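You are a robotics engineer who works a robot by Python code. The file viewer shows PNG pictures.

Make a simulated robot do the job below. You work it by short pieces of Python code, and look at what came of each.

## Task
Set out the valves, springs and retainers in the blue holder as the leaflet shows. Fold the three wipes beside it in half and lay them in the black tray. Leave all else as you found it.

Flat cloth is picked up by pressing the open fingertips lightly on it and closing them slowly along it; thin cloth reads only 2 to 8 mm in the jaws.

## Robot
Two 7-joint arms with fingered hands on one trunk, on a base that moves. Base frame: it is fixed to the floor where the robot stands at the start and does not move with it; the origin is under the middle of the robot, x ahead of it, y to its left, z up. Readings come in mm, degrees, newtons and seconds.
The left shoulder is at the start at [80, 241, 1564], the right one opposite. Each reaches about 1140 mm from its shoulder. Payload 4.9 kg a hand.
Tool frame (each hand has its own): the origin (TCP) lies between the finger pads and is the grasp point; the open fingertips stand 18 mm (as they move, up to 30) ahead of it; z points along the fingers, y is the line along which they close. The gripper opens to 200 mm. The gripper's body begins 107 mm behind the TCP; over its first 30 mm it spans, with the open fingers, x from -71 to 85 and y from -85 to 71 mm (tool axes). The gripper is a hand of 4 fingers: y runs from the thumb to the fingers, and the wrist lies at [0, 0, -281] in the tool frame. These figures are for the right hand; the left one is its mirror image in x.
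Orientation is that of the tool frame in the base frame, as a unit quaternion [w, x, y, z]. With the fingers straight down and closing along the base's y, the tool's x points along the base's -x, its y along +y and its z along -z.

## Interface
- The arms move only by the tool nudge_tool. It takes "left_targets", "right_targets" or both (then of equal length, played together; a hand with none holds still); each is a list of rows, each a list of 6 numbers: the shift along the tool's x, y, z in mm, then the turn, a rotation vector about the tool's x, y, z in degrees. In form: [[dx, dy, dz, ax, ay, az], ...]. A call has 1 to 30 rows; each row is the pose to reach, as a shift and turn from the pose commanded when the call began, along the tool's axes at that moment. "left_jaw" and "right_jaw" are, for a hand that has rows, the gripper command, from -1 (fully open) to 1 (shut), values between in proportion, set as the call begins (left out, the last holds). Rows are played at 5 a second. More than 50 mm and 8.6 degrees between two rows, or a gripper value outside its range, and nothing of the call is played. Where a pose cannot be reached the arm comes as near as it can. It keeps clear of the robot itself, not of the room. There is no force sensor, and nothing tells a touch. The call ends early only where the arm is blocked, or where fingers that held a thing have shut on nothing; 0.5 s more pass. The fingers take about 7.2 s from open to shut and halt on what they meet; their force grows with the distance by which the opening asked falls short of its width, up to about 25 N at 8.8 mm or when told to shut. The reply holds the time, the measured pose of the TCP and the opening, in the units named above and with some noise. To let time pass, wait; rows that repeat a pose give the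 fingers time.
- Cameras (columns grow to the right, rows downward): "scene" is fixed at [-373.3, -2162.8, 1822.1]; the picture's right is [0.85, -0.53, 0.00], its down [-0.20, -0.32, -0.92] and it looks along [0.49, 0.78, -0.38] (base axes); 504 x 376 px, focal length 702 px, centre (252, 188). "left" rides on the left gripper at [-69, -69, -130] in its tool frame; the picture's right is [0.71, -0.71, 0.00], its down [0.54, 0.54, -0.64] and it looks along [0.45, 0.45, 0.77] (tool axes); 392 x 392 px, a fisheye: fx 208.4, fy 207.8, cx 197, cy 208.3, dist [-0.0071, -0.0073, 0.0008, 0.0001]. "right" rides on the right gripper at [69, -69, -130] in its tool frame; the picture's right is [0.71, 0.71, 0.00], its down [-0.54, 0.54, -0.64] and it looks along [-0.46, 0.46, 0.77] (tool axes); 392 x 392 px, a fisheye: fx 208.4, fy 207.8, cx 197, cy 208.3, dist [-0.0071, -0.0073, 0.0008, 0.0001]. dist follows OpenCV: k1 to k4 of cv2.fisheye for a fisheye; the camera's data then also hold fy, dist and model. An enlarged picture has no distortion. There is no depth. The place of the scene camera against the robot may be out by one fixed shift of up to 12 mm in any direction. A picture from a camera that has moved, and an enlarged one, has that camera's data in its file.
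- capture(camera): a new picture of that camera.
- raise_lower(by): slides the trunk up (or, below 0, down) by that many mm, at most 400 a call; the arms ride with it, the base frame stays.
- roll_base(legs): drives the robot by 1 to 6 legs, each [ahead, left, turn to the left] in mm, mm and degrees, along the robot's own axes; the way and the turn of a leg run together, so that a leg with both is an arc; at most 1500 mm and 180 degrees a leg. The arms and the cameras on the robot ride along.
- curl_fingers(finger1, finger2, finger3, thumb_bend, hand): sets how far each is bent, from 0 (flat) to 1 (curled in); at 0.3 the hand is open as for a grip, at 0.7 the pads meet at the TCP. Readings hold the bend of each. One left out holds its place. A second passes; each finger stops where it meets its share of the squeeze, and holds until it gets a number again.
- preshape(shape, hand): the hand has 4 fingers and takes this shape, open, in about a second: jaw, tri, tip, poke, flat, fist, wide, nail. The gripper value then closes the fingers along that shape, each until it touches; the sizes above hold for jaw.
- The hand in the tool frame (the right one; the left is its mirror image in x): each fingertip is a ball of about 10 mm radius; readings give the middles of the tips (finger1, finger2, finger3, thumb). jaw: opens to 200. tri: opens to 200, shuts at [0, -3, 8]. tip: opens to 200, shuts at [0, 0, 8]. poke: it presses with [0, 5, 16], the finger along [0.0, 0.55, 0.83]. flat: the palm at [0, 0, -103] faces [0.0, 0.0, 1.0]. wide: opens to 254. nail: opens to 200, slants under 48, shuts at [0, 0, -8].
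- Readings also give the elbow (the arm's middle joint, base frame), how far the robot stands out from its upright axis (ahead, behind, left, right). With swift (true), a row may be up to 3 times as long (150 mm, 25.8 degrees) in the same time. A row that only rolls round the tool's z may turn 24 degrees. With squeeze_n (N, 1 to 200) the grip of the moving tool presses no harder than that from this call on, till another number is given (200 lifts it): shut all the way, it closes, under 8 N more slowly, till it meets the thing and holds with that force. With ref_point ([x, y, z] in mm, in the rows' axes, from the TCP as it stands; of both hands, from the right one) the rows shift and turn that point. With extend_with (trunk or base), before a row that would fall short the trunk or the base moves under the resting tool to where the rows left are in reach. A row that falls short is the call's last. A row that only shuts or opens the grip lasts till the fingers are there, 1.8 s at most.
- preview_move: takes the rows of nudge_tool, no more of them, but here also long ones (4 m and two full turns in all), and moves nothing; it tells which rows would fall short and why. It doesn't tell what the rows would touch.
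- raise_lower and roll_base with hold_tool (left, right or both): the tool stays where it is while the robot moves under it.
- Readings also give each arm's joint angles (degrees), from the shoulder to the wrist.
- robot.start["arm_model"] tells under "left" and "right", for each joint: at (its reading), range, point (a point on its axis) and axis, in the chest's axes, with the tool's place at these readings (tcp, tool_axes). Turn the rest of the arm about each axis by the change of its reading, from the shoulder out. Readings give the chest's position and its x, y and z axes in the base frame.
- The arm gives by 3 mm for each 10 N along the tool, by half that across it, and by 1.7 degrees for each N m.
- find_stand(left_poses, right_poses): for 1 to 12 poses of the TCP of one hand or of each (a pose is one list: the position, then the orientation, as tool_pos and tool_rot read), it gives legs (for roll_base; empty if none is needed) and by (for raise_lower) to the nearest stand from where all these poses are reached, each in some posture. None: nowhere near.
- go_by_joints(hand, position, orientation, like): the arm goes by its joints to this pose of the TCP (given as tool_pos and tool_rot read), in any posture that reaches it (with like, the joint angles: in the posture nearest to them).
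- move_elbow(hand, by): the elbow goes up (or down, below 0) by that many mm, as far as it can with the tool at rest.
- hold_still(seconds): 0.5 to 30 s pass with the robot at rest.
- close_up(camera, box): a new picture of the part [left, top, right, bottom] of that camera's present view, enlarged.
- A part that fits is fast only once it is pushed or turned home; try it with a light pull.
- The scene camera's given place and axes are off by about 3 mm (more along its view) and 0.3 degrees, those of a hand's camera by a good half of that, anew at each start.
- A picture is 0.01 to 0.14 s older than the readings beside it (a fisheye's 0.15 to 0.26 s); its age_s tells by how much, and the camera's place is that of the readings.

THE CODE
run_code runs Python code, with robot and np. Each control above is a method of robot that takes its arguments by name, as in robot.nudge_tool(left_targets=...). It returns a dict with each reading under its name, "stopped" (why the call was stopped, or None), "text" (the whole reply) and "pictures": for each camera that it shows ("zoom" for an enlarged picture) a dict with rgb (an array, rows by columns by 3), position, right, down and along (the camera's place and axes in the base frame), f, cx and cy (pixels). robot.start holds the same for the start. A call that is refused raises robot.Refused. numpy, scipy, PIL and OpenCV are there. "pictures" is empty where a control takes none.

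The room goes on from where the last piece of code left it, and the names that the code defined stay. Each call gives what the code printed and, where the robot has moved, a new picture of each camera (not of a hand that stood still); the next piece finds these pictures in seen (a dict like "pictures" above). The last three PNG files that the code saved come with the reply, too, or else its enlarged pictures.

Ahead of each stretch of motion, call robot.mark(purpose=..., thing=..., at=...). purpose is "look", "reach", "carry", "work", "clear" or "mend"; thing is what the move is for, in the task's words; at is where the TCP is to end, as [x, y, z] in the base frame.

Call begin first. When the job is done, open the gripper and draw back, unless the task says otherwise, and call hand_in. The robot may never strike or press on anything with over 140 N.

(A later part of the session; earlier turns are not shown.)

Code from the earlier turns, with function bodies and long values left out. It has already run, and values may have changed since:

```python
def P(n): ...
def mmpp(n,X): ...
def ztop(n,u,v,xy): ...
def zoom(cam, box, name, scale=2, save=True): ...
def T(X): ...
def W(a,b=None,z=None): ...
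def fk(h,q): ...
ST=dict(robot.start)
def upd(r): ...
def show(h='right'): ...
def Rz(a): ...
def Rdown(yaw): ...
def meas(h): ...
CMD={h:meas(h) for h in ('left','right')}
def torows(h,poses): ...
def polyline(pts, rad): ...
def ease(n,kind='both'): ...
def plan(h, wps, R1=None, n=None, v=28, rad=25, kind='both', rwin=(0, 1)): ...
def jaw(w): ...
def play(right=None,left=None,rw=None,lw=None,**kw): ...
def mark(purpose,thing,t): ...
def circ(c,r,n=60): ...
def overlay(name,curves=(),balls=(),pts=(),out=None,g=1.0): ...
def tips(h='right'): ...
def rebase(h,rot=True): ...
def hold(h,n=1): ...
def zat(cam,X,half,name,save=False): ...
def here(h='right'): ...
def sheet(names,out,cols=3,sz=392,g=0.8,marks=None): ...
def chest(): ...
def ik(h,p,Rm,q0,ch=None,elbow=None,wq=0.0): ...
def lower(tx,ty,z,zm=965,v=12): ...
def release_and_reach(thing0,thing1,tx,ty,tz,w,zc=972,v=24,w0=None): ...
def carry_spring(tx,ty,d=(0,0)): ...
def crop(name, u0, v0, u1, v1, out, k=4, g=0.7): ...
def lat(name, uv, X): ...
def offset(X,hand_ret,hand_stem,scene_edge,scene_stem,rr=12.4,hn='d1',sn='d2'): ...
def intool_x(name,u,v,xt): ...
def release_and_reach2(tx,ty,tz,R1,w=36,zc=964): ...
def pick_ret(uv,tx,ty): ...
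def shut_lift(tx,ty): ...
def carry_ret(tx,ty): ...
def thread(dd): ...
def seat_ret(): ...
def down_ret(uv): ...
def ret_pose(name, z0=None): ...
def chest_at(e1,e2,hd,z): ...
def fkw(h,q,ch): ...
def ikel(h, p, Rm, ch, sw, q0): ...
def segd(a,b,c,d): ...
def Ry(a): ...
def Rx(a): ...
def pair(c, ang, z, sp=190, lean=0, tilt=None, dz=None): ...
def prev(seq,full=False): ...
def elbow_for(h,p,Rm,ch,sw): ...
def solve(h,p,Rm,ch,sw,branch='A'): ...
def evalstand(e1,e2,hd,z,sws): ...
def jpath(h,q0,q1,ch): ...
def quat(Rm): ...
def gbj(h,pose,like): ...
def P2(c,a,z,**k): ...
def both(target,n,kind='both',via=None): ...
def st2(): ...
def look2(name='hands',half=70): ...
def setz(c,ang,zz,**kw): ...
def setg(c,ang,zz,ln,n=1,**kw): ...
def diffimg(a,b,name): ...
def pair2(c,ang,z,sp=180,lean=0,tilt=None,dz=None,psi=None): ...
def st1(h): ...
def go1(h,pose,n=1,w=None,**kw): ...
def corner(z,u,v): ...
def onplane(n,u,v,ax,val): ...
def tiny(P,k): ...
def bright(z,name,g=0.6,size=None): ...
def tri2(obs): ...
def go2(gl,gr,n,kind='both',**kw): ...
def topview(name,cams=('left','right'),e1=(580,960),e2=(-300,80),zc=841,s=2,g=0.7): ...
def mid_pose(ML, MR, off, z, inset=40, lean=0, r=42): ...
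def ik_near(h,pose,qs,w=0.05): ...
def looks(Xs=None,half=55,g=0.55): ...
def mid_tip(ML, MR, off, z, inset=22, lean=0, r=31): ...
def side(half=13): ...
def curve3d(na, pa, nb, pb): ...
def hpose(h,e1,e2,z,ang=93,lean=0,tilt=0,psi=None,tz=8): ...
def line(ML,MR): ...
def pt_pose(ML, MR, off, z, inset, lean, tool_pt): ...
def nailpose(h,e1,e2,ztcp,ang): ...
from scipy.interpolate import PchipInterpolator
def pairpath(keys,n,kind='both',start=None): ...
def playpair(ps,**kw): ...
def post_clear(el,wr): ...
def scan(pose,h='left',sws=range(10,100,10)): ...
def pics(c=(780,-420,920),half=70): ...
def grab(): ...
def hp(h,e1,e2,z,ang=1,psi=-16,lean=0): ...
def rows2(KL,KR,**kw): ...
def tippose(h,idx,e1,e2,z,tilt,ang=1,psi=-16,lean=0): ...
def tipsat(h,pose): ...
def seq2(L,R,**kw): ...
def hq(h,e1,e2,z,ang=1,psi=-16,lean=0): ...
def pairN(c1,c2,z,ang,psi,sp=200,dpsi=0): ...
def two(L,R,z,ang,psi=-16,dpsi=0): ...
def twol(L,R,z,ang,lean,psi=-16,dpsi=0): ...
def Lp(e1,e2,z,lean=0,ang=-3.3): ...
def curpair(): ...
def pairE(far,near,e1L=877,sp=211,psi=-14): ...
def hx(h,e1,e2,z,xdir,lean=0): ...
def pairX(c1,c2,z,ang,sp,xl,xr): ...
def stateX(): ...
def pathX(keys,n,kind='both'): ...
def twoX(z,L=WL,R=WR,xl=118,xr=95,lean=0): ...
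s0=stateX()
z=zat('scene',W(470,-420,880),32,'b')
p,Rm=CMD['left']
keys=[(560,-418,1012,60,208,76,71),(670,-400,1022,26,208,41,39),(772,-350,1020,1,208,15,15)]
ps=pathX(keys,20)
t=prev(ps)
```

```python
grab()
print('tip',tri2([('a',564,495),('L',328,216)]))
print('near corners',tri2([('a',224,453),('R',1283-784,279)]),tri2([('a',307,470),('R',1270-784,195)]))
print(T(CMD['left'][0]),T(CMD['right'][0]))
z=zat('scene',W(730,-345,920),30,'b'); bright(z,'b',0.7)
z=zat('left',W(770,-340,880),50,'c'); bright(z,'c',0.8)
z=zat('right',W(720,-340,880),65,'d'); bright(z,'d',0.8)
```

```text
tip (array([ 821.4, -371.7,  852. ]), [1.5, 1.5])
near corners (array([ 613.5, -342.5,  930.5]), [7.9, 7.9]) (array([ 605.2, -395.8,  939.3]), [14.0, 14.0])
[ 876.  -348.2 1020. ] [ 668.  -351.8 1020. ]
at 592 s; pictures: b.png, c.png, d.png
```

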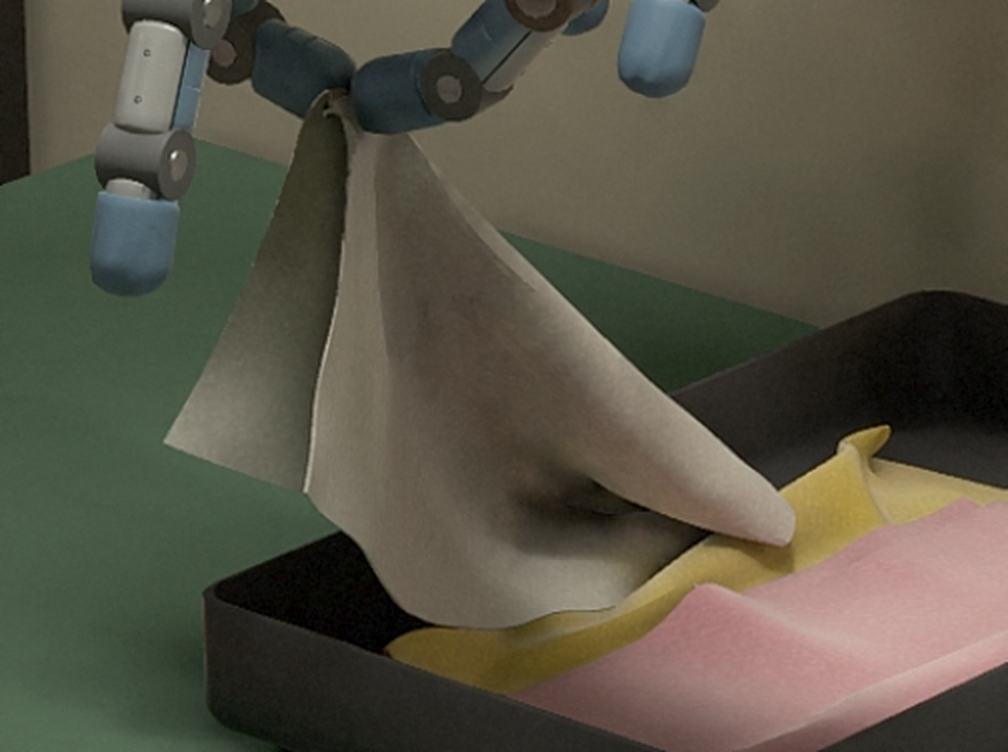

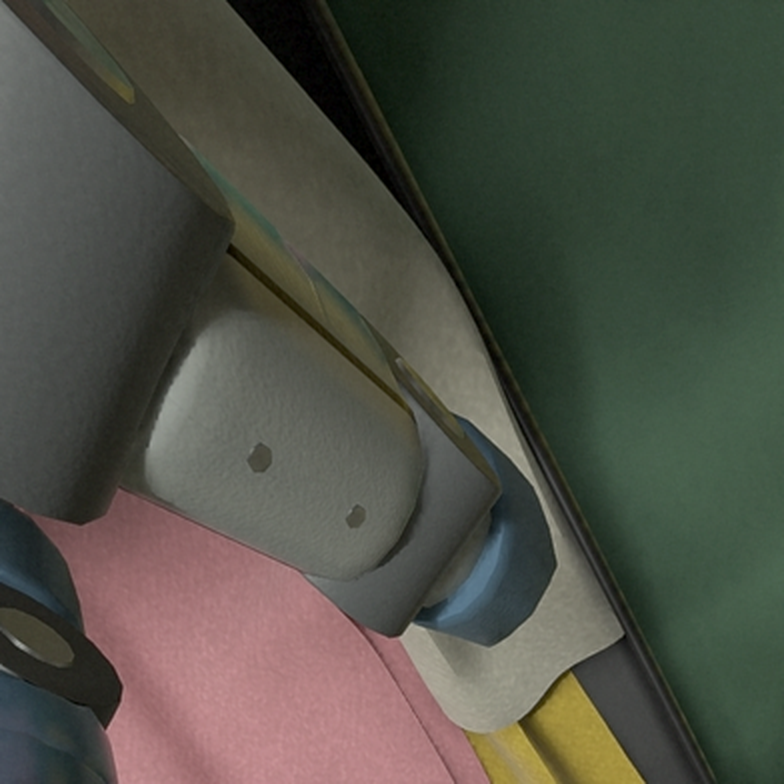

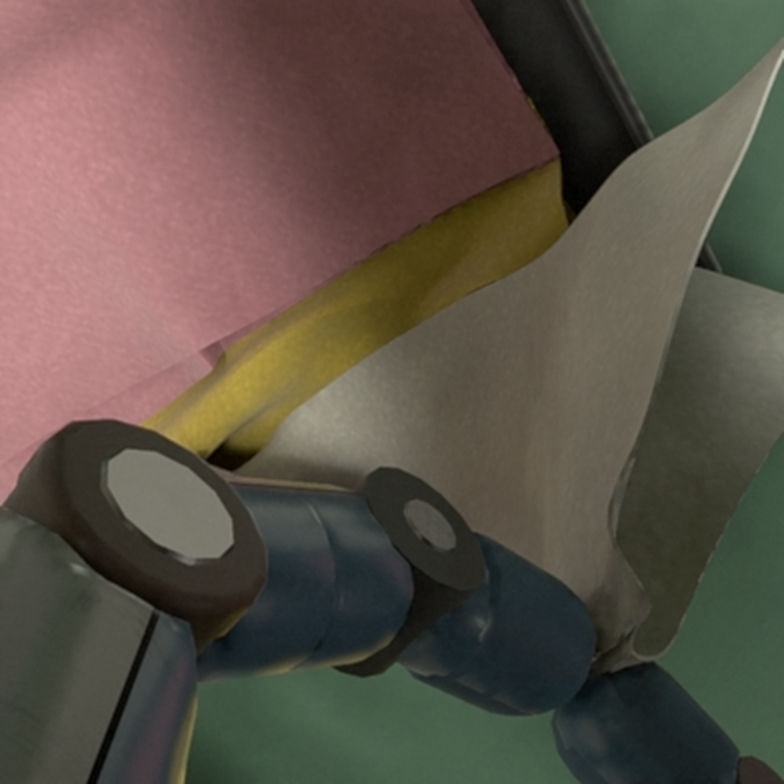

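```python
mark('mend','white wipe',(470,-519,900))
def path1(h,keys,n,kind='both'):
    sg=1 if h=='left' else -1
    x=T(CMD[h][0]+sg*CMD[h][1][:,0]*1000)-T(CMD[h][0]); s0=list(T(CMD[h][0]))+[np.degrees(np.arctan2(x[1],x[0]))]
    K=np.array([s0]+[list(k) for k in keys],float); s=np.r_[0,np.cumsum(np.linalg.norm(np.diff(K,axis=0)*[1,1,1,3],axis=1))]; f=PchipInterpolator(s,K)
    return [hx(h,*f(e*s[-1])) for e in ease(n,kind)]
pr=path1('right',[(672,-352,1085,15),(645,-350,1140,22),(555,-335,1145,58),(478,-300,1125,95)],22)
t=robot.preview_move(right_targets=torows('right',pr))['text']; print(t[:300])
if t.startswith('every'):
    seq2(None,pr); print(T(ST['right_elbow']),ST['right_joint angles']); pics(c=(478,-280,1000),half=55)
```

```text
every row is in reach
right fingertips at the last pose, as now bent (base frame): [[584.0, -272.0, 1121.0], [531.0, -163.0, 1133.0], [498.0, -45.0, 1121.0], [550.0, -156.0, 1133.0]]
  right t 597.6 cmdz 1117.0 err [-0.1  0.2 -0.3] [0.1, 0.1, 0.1] grip 0.6 r [121.6, 10.4, 121.8, 9.6] tz [4.5, -8.2, 4.1, -8.0] z [1120.4, 1132.9, 1120.4, 1132.7]
[ 564.2 -703.6 1382. ] [8.5, 85.8, -87.8, 117.4, 86.9, -94.0, -76.0]
at 598 s; pictures: scene, right, sc.png, hands.png
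```

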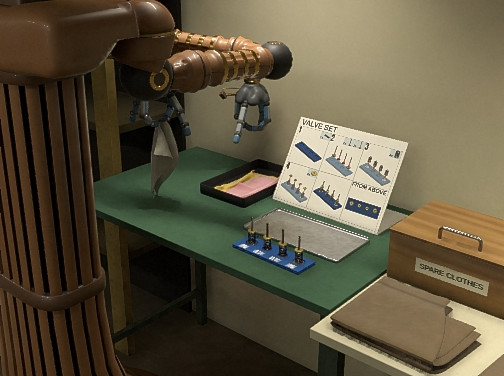

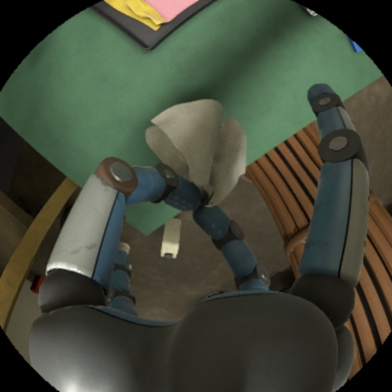

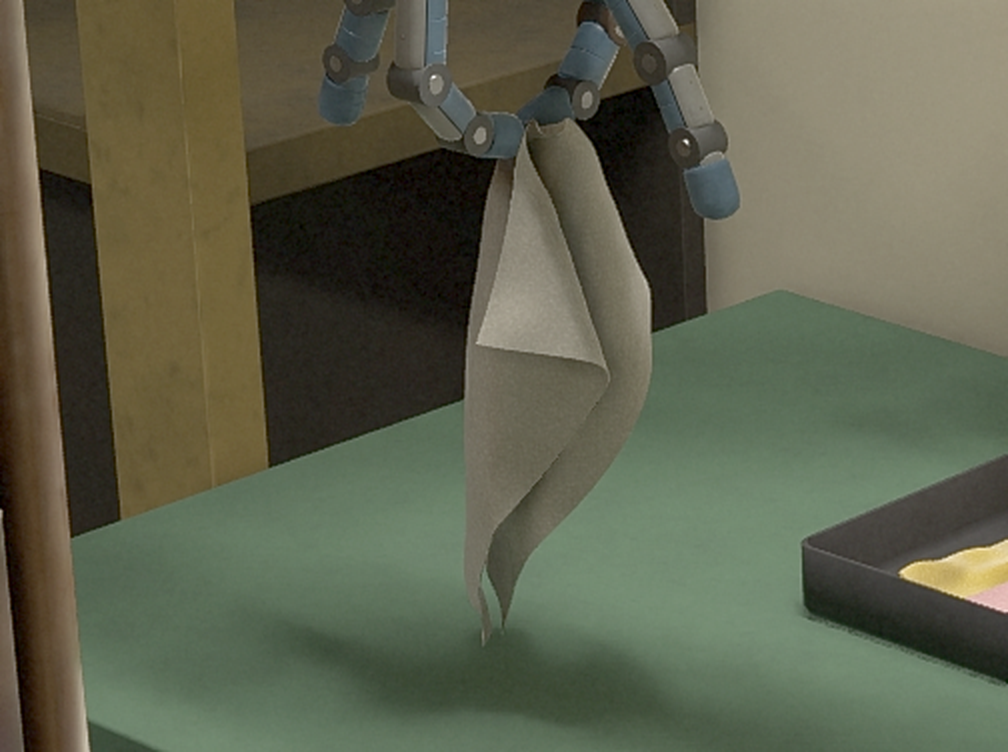

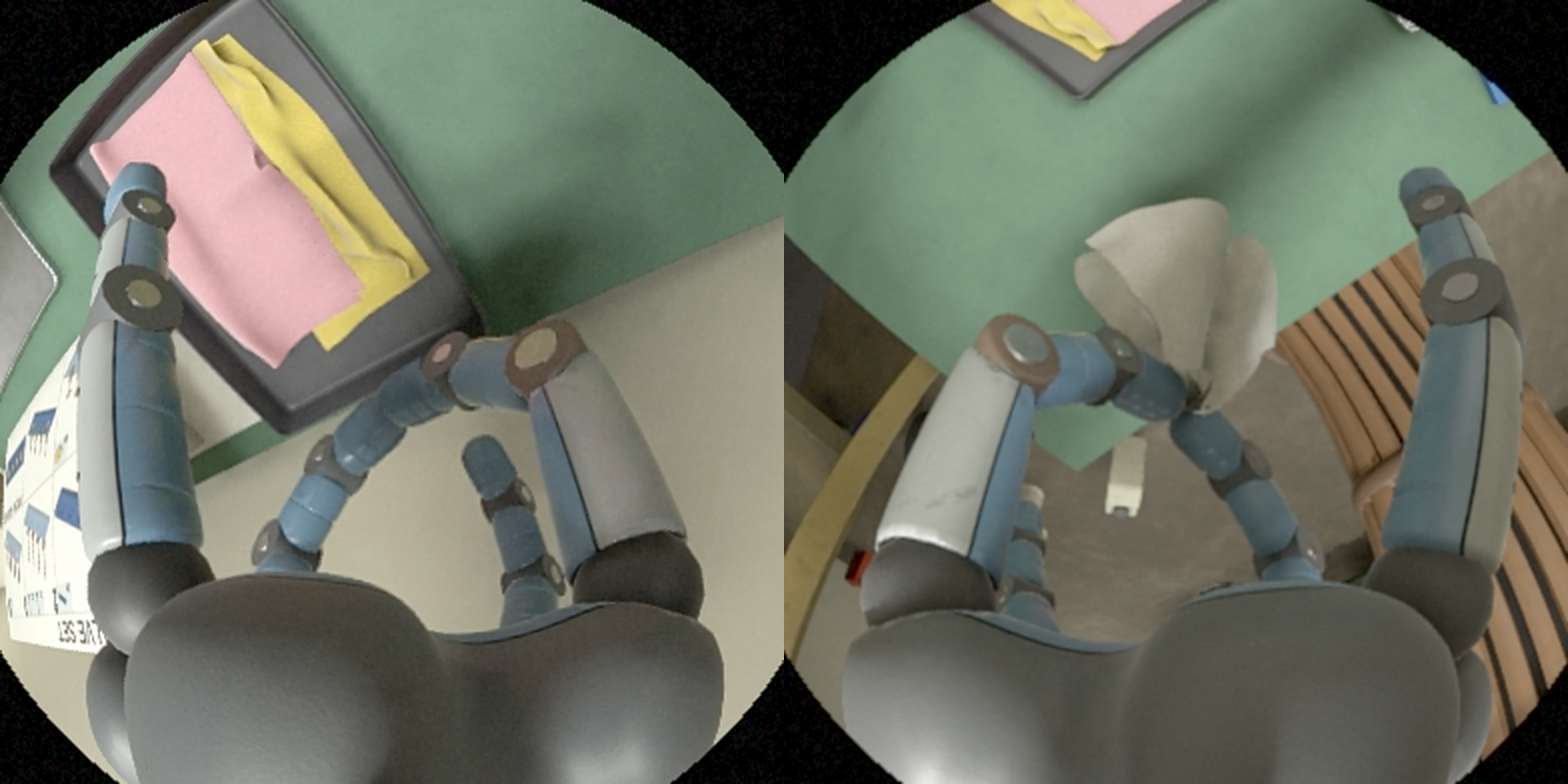

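```python
pr=path1('right',[(474,-303,1098,95),(470,-345,1075,95),(468,-410,1030,95),(467,-475,965,95),(467,-522,905,95)],18)
t=robot.preview_move(right_targets=torows('right',pr))['text']; print(t[:300])
if t.startswith('every'):
    seq2(None,pr); print(T(ST['right_elbow']),ST['right_joint angles'])
    z=zat('scene',W(467,-390,860),30,'b'); bright(z,'b',0.7)
    topview('tv',cams=('right','scene'),e1=(330,620),e2=(-580,-220),zc=845,s=2)
    z=zat('left',W(467,-330,850),28,'c'); bright(z,'c',0.8)
```

```text
every row is in reach
right fingertips at the last pose, as now bent (base frame): [[634.0, -489.0, 901.0], [581.0, -379.0, 913.0], [548.0, -262.0, 901.0], [600.0, -373.0, 913.0]]
  right t 606.5 cmdz 897.0 err [ 0.1 -0.2 -0.1] [0.0, 0.0, 0.1] grip 0.7 r [121.6, 10.4, 121.8, 9.6] tz [4.5, -8.2, 4.1, -8.0] z [900.4, 913.1, 900.8, 912.9]
[ 469.2 -926.1 1282. ] [40.0, 75.4, -117.2, 129.9, 60.7, -79.7, -88.6]
at 607 s; pictures: scene, right, b.png, tv.png, c.png
```

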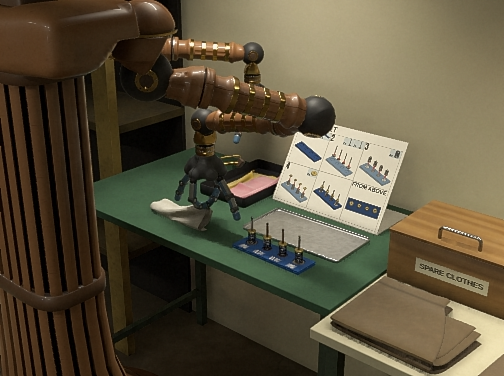

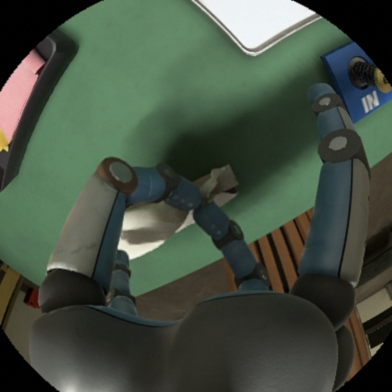

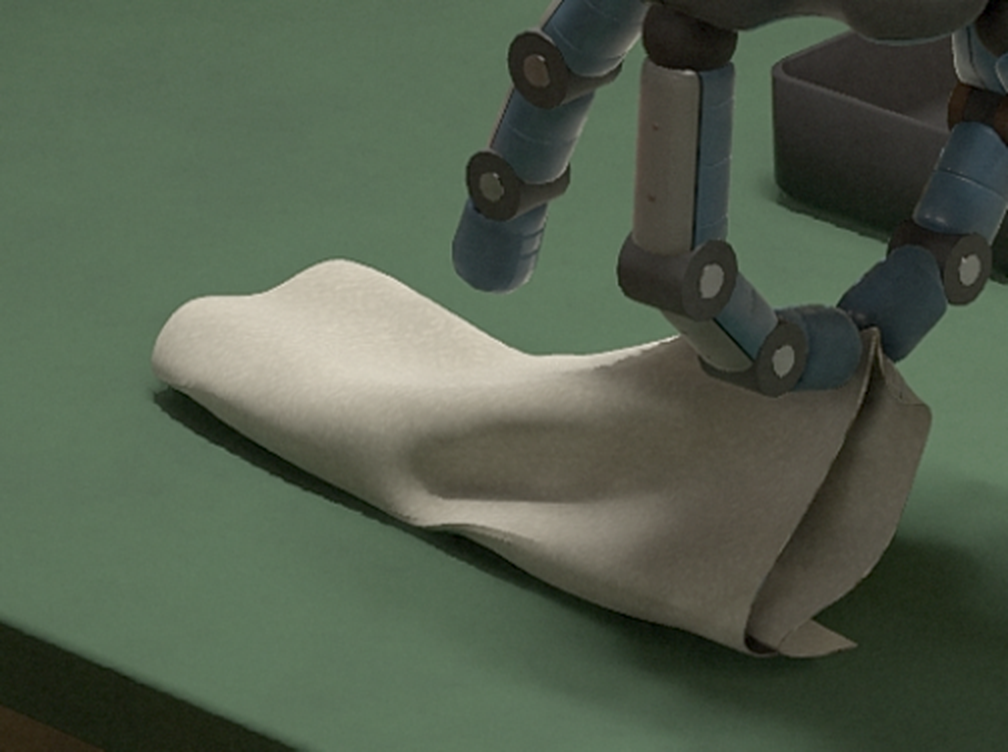

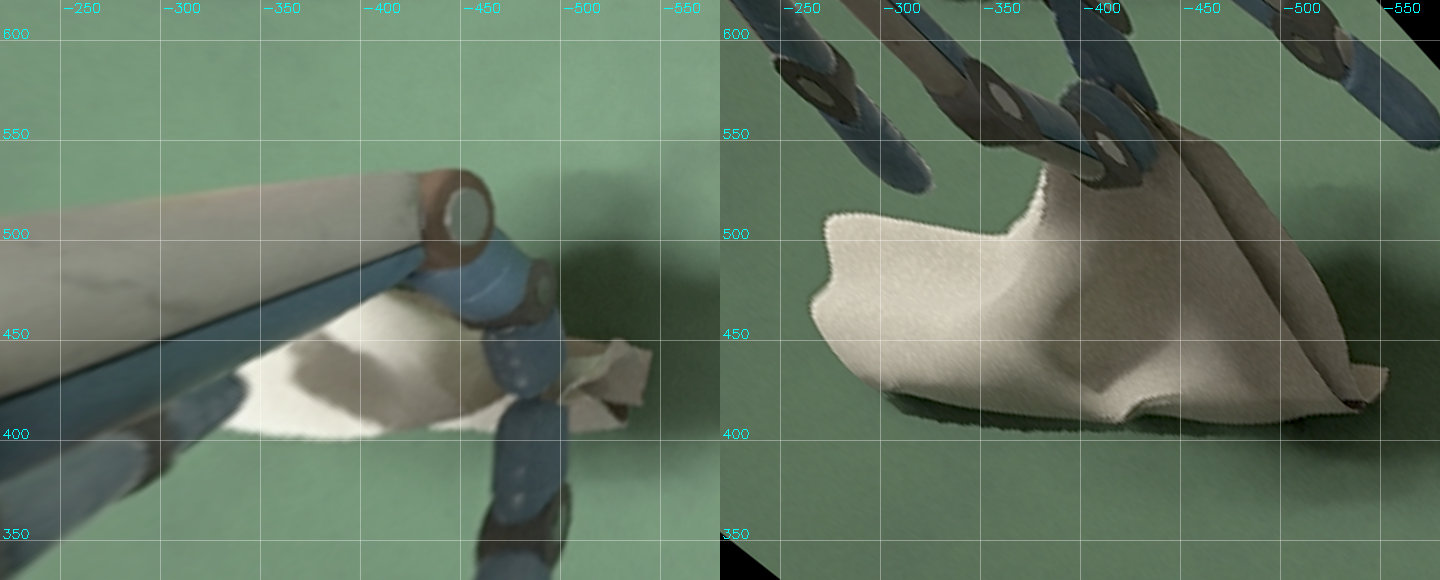

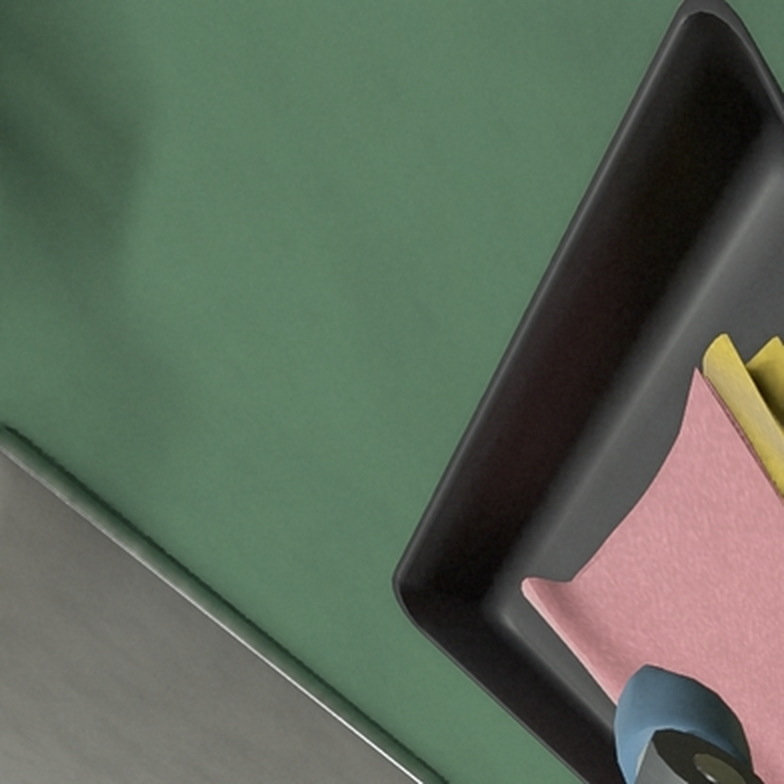

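```python
r=upd(robot.move_elbow(hand='left',by=-90)); print(r['stopped'],T(ST['left_elbow']),ST['left_joint angles'])
pl=path1('left',[(750,-345,975,15),(620,-290,945,20),(520,-225,925,30),(478,-205,915,35)],18)
ch=chest(); print([(round(T(p[0])[0]),scan(p,sws=(70,)).split('cl=')[1],scan(p,sws=(80,)).split('cl=')[1]) for p in pl[2::2]])
t=robot.preview_move(left_targets=torows('left',pl))['text']; print(t[:300])
if t.startswith('every'):
    seq2(pl,None); print(T(ST['left_elbow']),ST['left_joint angles'])
    z=zat('left',W(455,-310,852),50,'c'); bright(z,'c',0.8)
    z=zat('scene',W(467,-350,860),20,'b'); bright(z,'b',0.7)
```

```text
None [ 525.3 -123.2 1247. ] [15.2, 65.7, -61.8, 62.8, 55.3, -101.1, -37.4]
[(847, '144', '135'), (799, '116', '105'), (736, '97', '81'), (665, '100', '80'), (599, '123', '102'), (545, '152', '132'), (504, '178', '159'), (481, '194', '175')]
every row is in reach
left fingertips at the last pose, as now bent (base frame): [[436.0, -165.0, 912.0], [522.0, -72.0, 925.0], [553.0, -21.0, 907.0], [511.0, -64.0, 923.0]]
  left t 613.0 cmdz 907.0 err [0.1 1.  0.1] [-0.2, -0.2, 0.1] grip 111.3 r [126.2, 7.8, 59.9, 5.6] tz [2.3, -10.2, 7.9, -8.5] z [913.2, 925.3, 907.0, 923.6]
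[ 251.8  145.1 1157. ] [74.1, 57.1, -110.5, 133.3, 52.8, -98.8, 7.0]
at 613 s; pictures: scene, left, c.png, b.png
```

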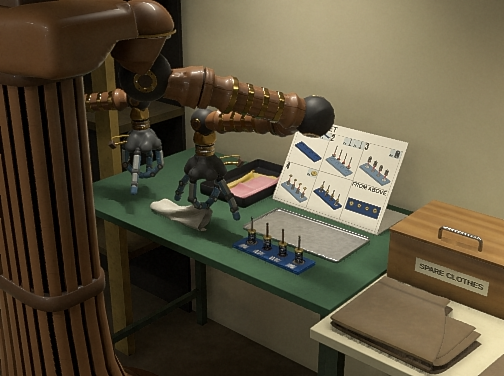

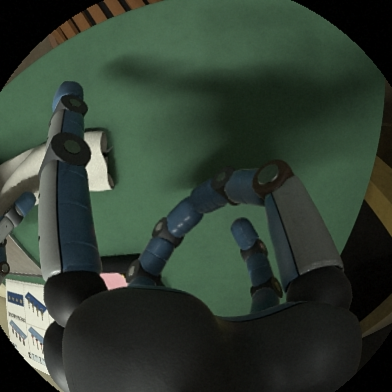

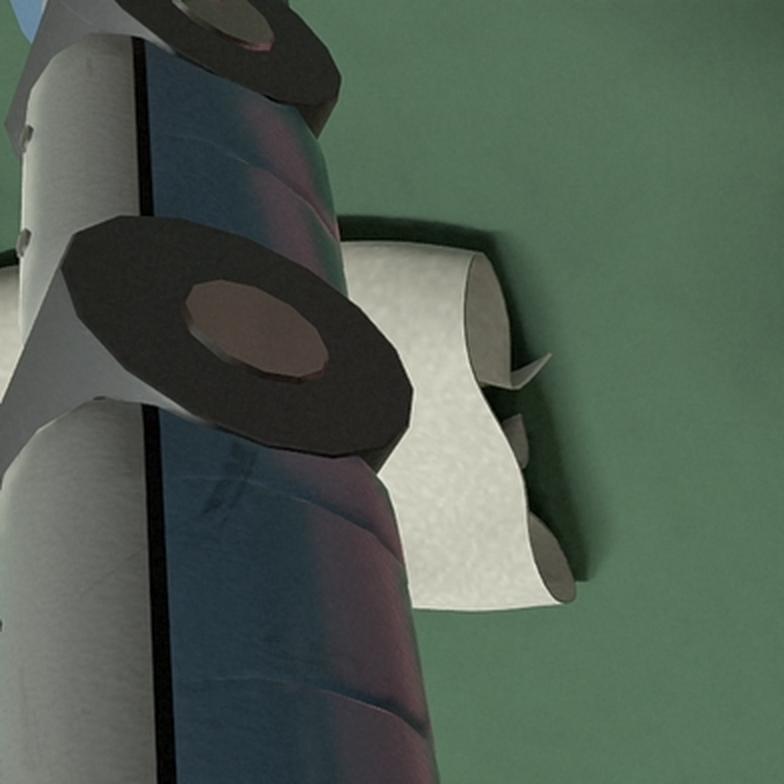

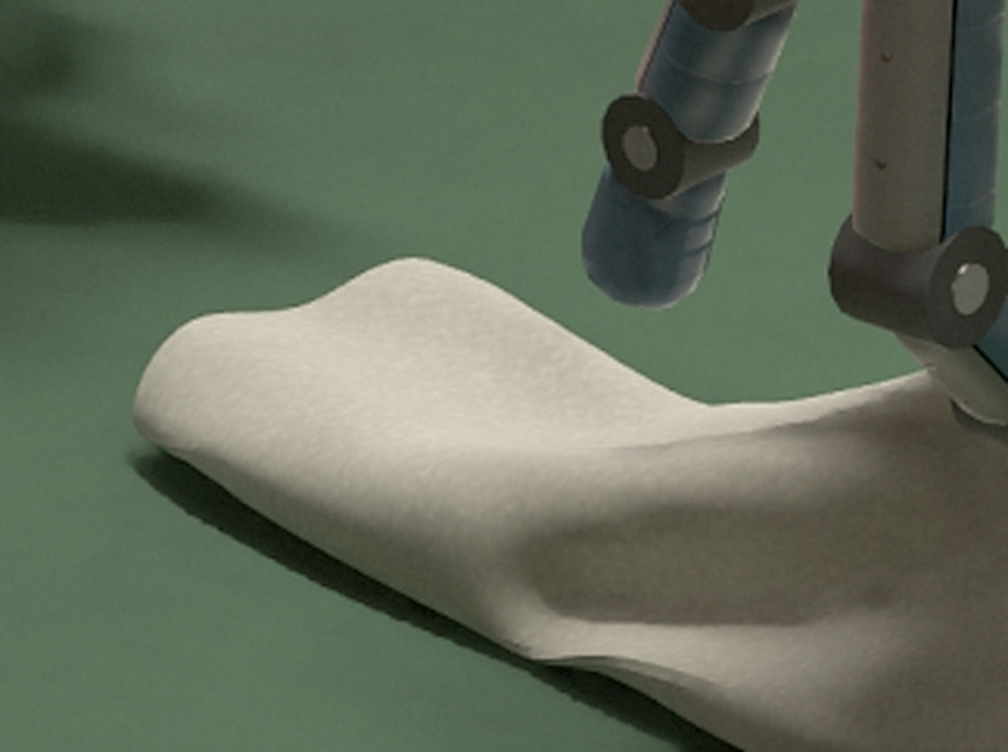

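```python
z=zoom('left',[80,122,152,198],'c',save=False); bright(z,'c',0.55)
print(T(P('c')['position']))
```

```text
[ 379.2 -186.6 1045. ]
at 617 s; pictures: c.png
```

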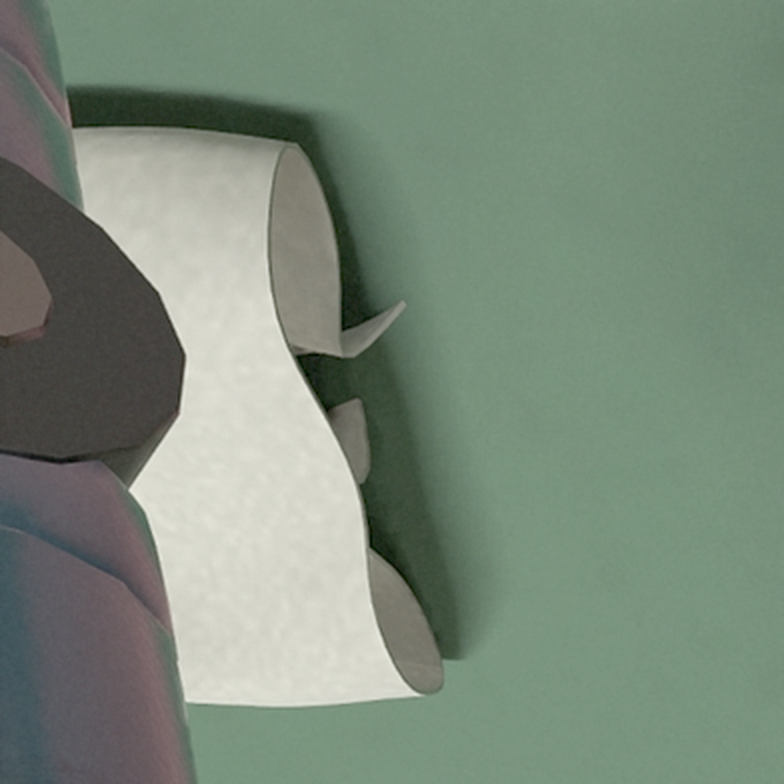

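```python
pb=[(160,447),(136,420),(137,395),(160,350),(195,320),(230,313),(290,310),(330,293),(370,268),(410,257),(440,262)]
out=curve3d('c',[(287,143),(274,175),(269,240),(276,305),(291,350),(325,412),(355,475),(367,545),(371,600),(388,655),(420,692)],'b',pb)
for u,v in [(300,150),(325,200),(340,270),(342,345),(352,357),(403,303),(358,400),(368,450),(363,482),(372,550),(415,600),(442,675)]:
    print((u,v),[onplane('c',u,v,2,z)[:2].tolist() for z in (842,850,858)])
```

```text
(287, 143) [ 421.9 -294.9  846. ] 23.5
(274, 175) [ 424.5 -297.2  847.8] 2.4
(269, 240) [ 429.  -296.6  856. ] 0.2
(276, 305) [ 434.6 -296.9  860.5] 0.5
(291, 350) [ 439.2 -296.8  862.2] 0.3
(325, 412) [ 447.  -297.1  861.5] 0.1
(355, 475) [ 455.8 -298.7  859.5] 0.5
(367, 545) [ 464.7 -301.4  860. ] 0.3
(371, 600) [ 471.  -303.3  862. ] 0.1
(388, 655) [ 478.4 -304.3  863. ] 0.7
(420, 692) [ 485.  -303.4  862. ] 0.7
(300, 150) [[424.0, -296.0], [422.0, -292.0], [420.0, -287.0]]
(325, 200) [[429.0, -296.0], [427.0, -292.0], [426.0, -287.0]]
(340, 270) [[438.0, -298.0], [435.0, -294.0], [433.0, -289.0]]
(342, 345) [[446.0, -302.0], [444.0, -298.0], [441.0, -293.0]]
(352, 357) [[448.0, -302.0], [445.0, -297.0], [443.0, -293.0]]
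(403, 303) [[443.0, -293.0], [440.0, -288.0], [438.0, -284.0]]
(358, 400) [[453.0, -304.0], [450.0, -299.0], [448.0, -295.0]]
(368, 450) [[460.0, -306.0], [457.0, -301.0], [454.0, -296.0]]
(363, 482) [[464.0, -309.0], [461.0, -304.0], [457.0, -299.0]]
(372, 550) [[474.0, -312.0], [470.0, -307.0], [466.0, -302.0]]
(415, 600) [[482.0, -310.0], [478.0, -305.0], [474.0, -300.0]]
(442, 675) [[494.0, -312.0], [490.0, -307.0], [485.0, -302.0]]
at 617 s; pictures: none, as the robot has not moved
```

```python
pl=path1('left',[(484,-205,915,70),(488,-222,912,97),(484,-290,895,104),(480,-322,876,104)],16)
t=robot.preview_move(left_targets=torows('left',pl))['text']; print(t[:200])
if t.startswith('every'):
    seq2(pl,None,lw=36,squeeze_n=14); print(T(ST['left_elbow']))
    z=zat('left',W(470,-322,855),60,'c'); bright(z,'c',0.8)
    z=zat('scene',W(470,-330,865),16,'b'); bright(z,'b',0.7)
    print(tipsat('left',meas('left')))
```

```text
every row is in reach
left fingertips at the last pose, as now bent (base frame): [[611.0, -289.0, 873.0], [556.0, -176.0, 886.0], [519.0, -128.0, 868.0], [544.0, -183.0, 884.0]]
Traceback (most recent call last):
  File "code237", line 4, in <module>
    seq2(pl,None,lw=36,squeeze_n=14); print(T(ST['left_elbow']))
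    ~~~~^^^^^^^^^^^^^^^^^^^^^^^^^^^^
  File "code191", line 4, in seq2
    with contextlib.redirect_stdout(io.StringIO()) as f: r=play(left=L,right=R,**kw)
                                                           ~~~~^^^^^^^^^^^^^^^^^^^^^
  File "code14", line 43, in play
    r=upd(robot.nudge_tool(**a))
          ~~~~~~~~~~~~~~~~^^^^^
Refused: row 8 steps farther than a row can; nothing moved
at 617 s; pictures: scene
```

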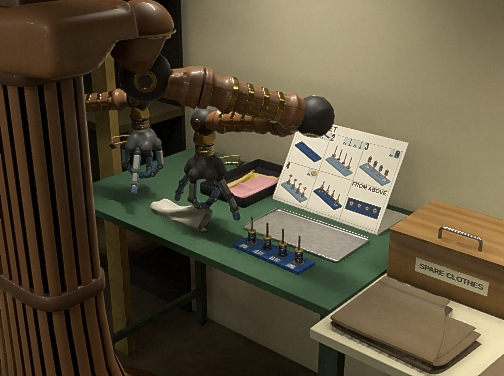

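```python
pl=path1('left',[(484,-205,915,70),(488,-222,912,97),(484,-290,895,104),(480,-322,876,104)],21)
seq2(pl,None,lw=36,squeeze_n=14); print(T(ST['left_elbow']))
z=zat('left',W(470,-322,855),60,'c'); bright(z,'c',0.8)
z=zat('scene',W(470,-330,865),16,'b'); bright(z,'b',0.7)
print(tipsat('left',meas('left')))
```

```text
left t 621.6 cmdz 868.0 err [-0.1  0.   0.2] [0.1, -0.2, 0.3] grip 36.5 r [146.3, 28.3, 145.9, 28.4] tz [-13.0, -7.5, -12.7, -7.8] z [889.7, 883.6, 888.4, 884.1]
[ 320.4   60.3 1109. ]
[[514.0, -464.0, 890.0], [508.0, -316.0, 884.0], [446.0, -180.0, 888.0], [452.0, -328.0, 884.0]]
at 622 s; pictures: scene, left, c.png, b.png
```

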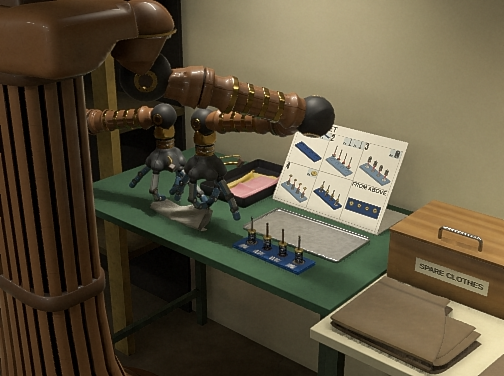

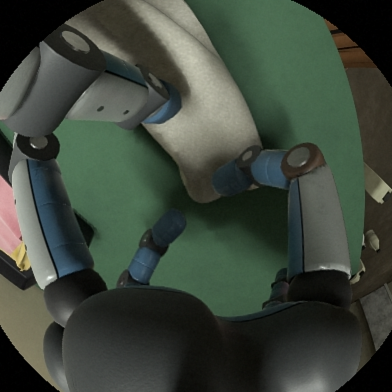

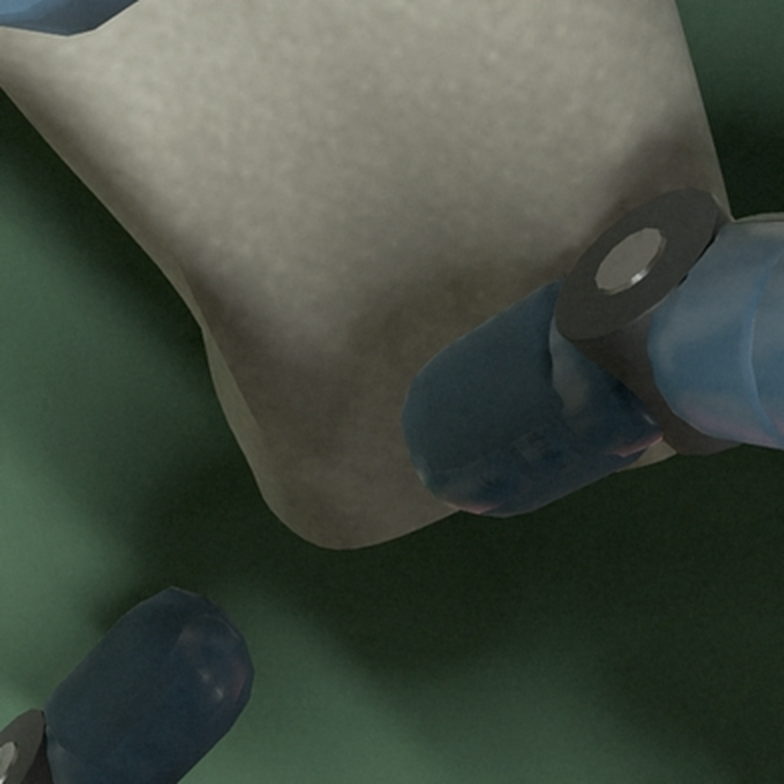

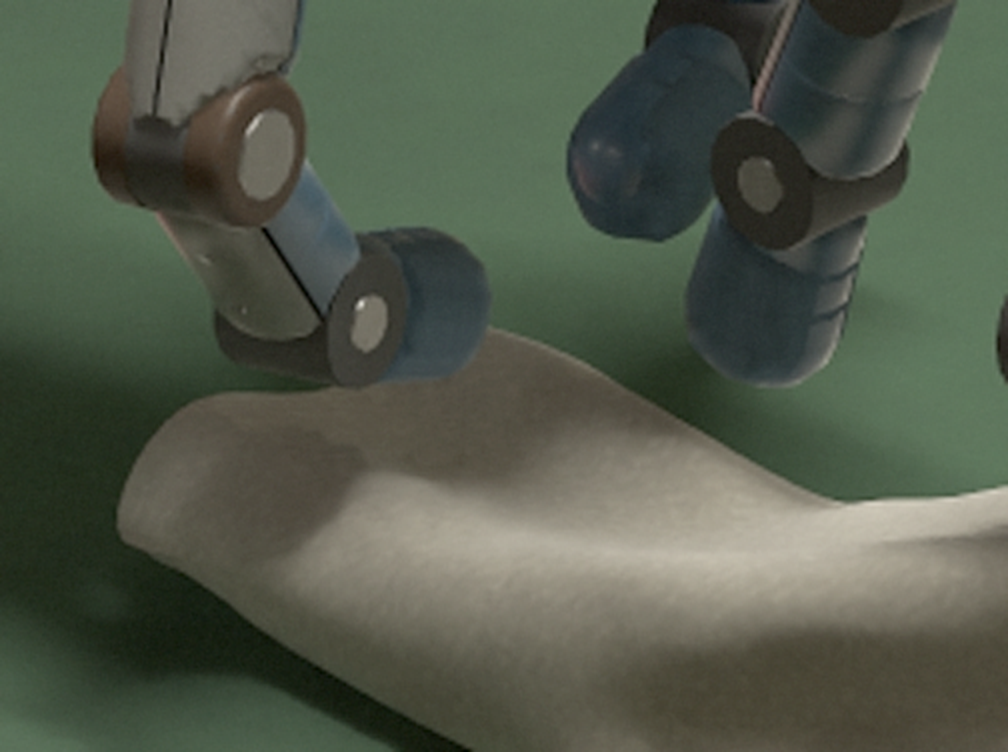

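```python
pl=[hx('left',479,-322,z,104) for z in (870,861,853,848,846)]
seq2(pl,None)
z=zat('left',W(470,-322,855),60,'c0'); bright(z,'c0',0.7)
seq2([pl[-1]]*3,None,lw=0,squeeze_n=5)
z=zat('left',W(470,-322,855),60,'c'); bright(z,'c',0.7)
z=zat('scene',W(470,-330,865),16,'b'); bright(z,'b',0.7)
```

```text
left t 627.1 cmdz 838.0 err [-0.9  0.1  0.3] [0.1, -0.2, 0.3] grip 36.6 r [146.3, 28.3, 145.9, 28.4] tz [-13.0, -7.5, -12.7, -7.8] z [859.8, 853.7, 858.5, 854.2]
  left t 629.8 cmdz 838.0 err [-1.   0.3  1.9] [0.2, -0.1, 0.3] grip 0.0 r [127.6, 9.4, 129.3, 8.5] tz [-1.4, -5.7, -1.3, -6.2] z [849.6, 853.6, 848.9, 854.1]
at 630 s; pictures: scene, left, c0.png, c.png, b.png
```

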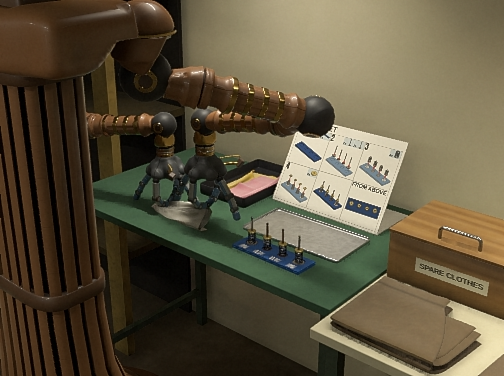

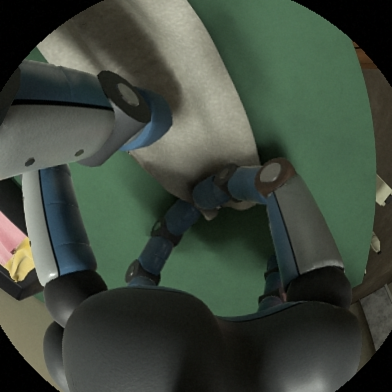

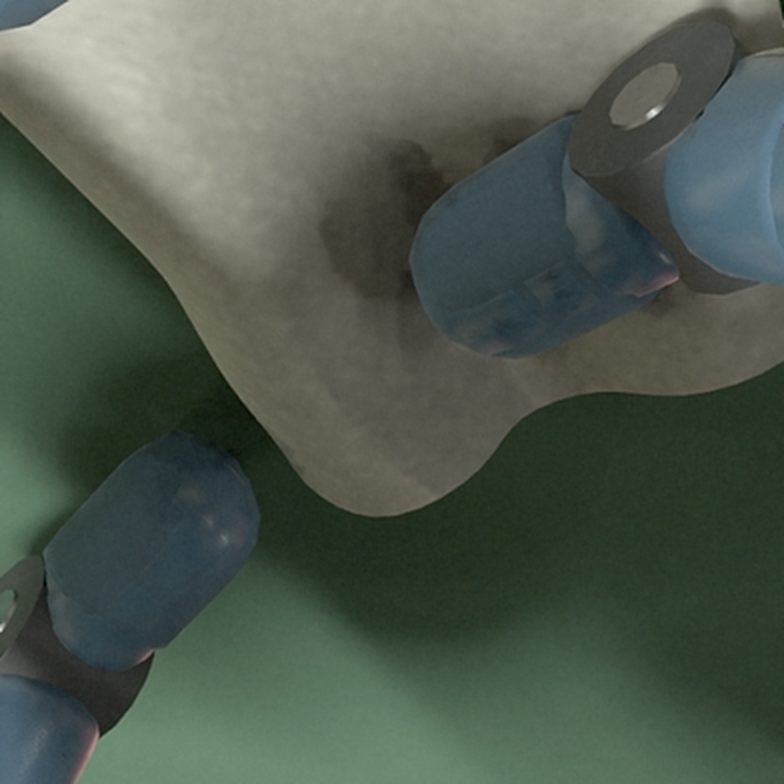

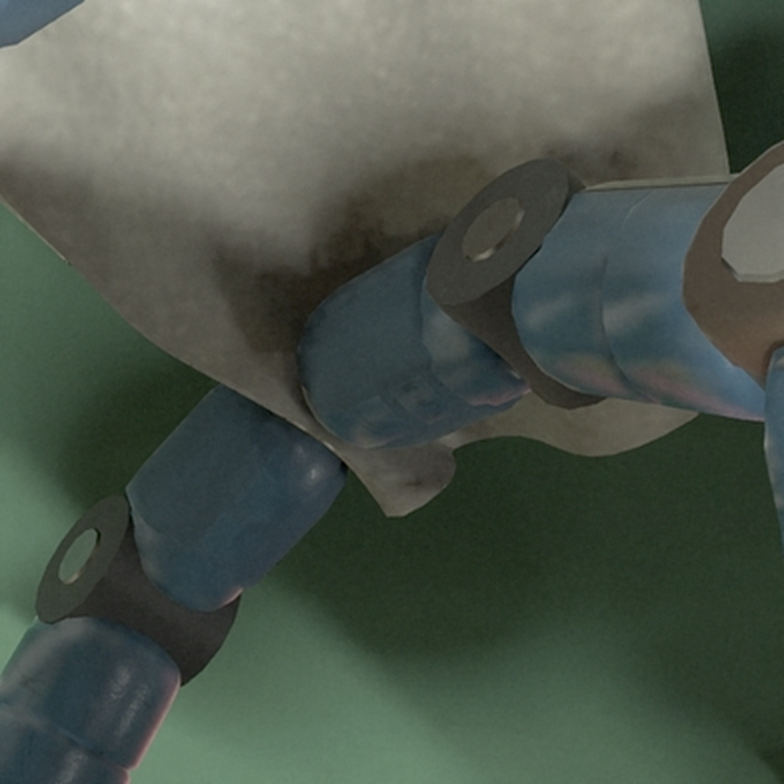

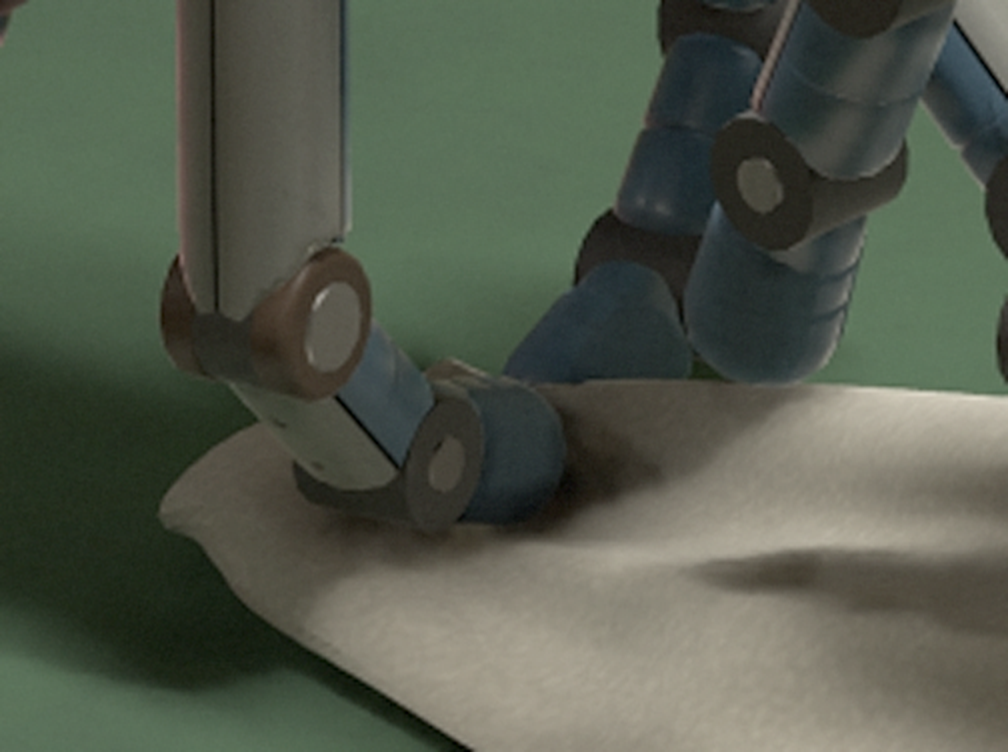

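```python
pl=path1('left',[(478,-320,900,106),(478,-317,960,107),(482,-316,1000,107)],13)
pr=path1('right',[(467,-521,915,96),(468,-521,960,98),(472,-521,1000,99)],13)
print([round(np.linalg.norm(a[0]-b[0])) for a,b in zip(pl,pr)])
t=prev([{'left':a,'right':b} for a,b in zip(pl,pr)]); print(t)
if t.startswith('every'):
    seq2(pl,pr); print(T(ST['left_elbow']),ST['left_joint angles']); pics(c=(477,-414,930),half=42)
```

```text
[209, 207, 206, 206, 205, 205, 205, 205, 205, 205, 205, 205, 205]
every row is in reach
  left t 637.1 cmdz 992.0 err [-0.3  0.6  0.1] [-0.0, -0.3, 0.1] grip 0.0 r [122.0, 9.4, 120.6, 8.5] tz [3.3, -5.7, 4.6, -6.2] z [997.3, 1005.8, 995.0, 1006.3]
  right t 637.1 cmdz 992.0 err [-0.2  0.5  0.1] [0.0, -0.2, 0.2] grip 0.9 r [121.6, 11.4, 121.8, 8.7] tz [4.5, -9.1, 4.1, -6.1] z [995.3, 1009.2, 996.3, 1006.2]
[ 405.7   90.3 1230. ] [50.4, 66.8, -100.4, 135.9, 66.3, -99.5, 102.3]
at 637 s; pictures: scene, right, left, sc.png, hands.png
```

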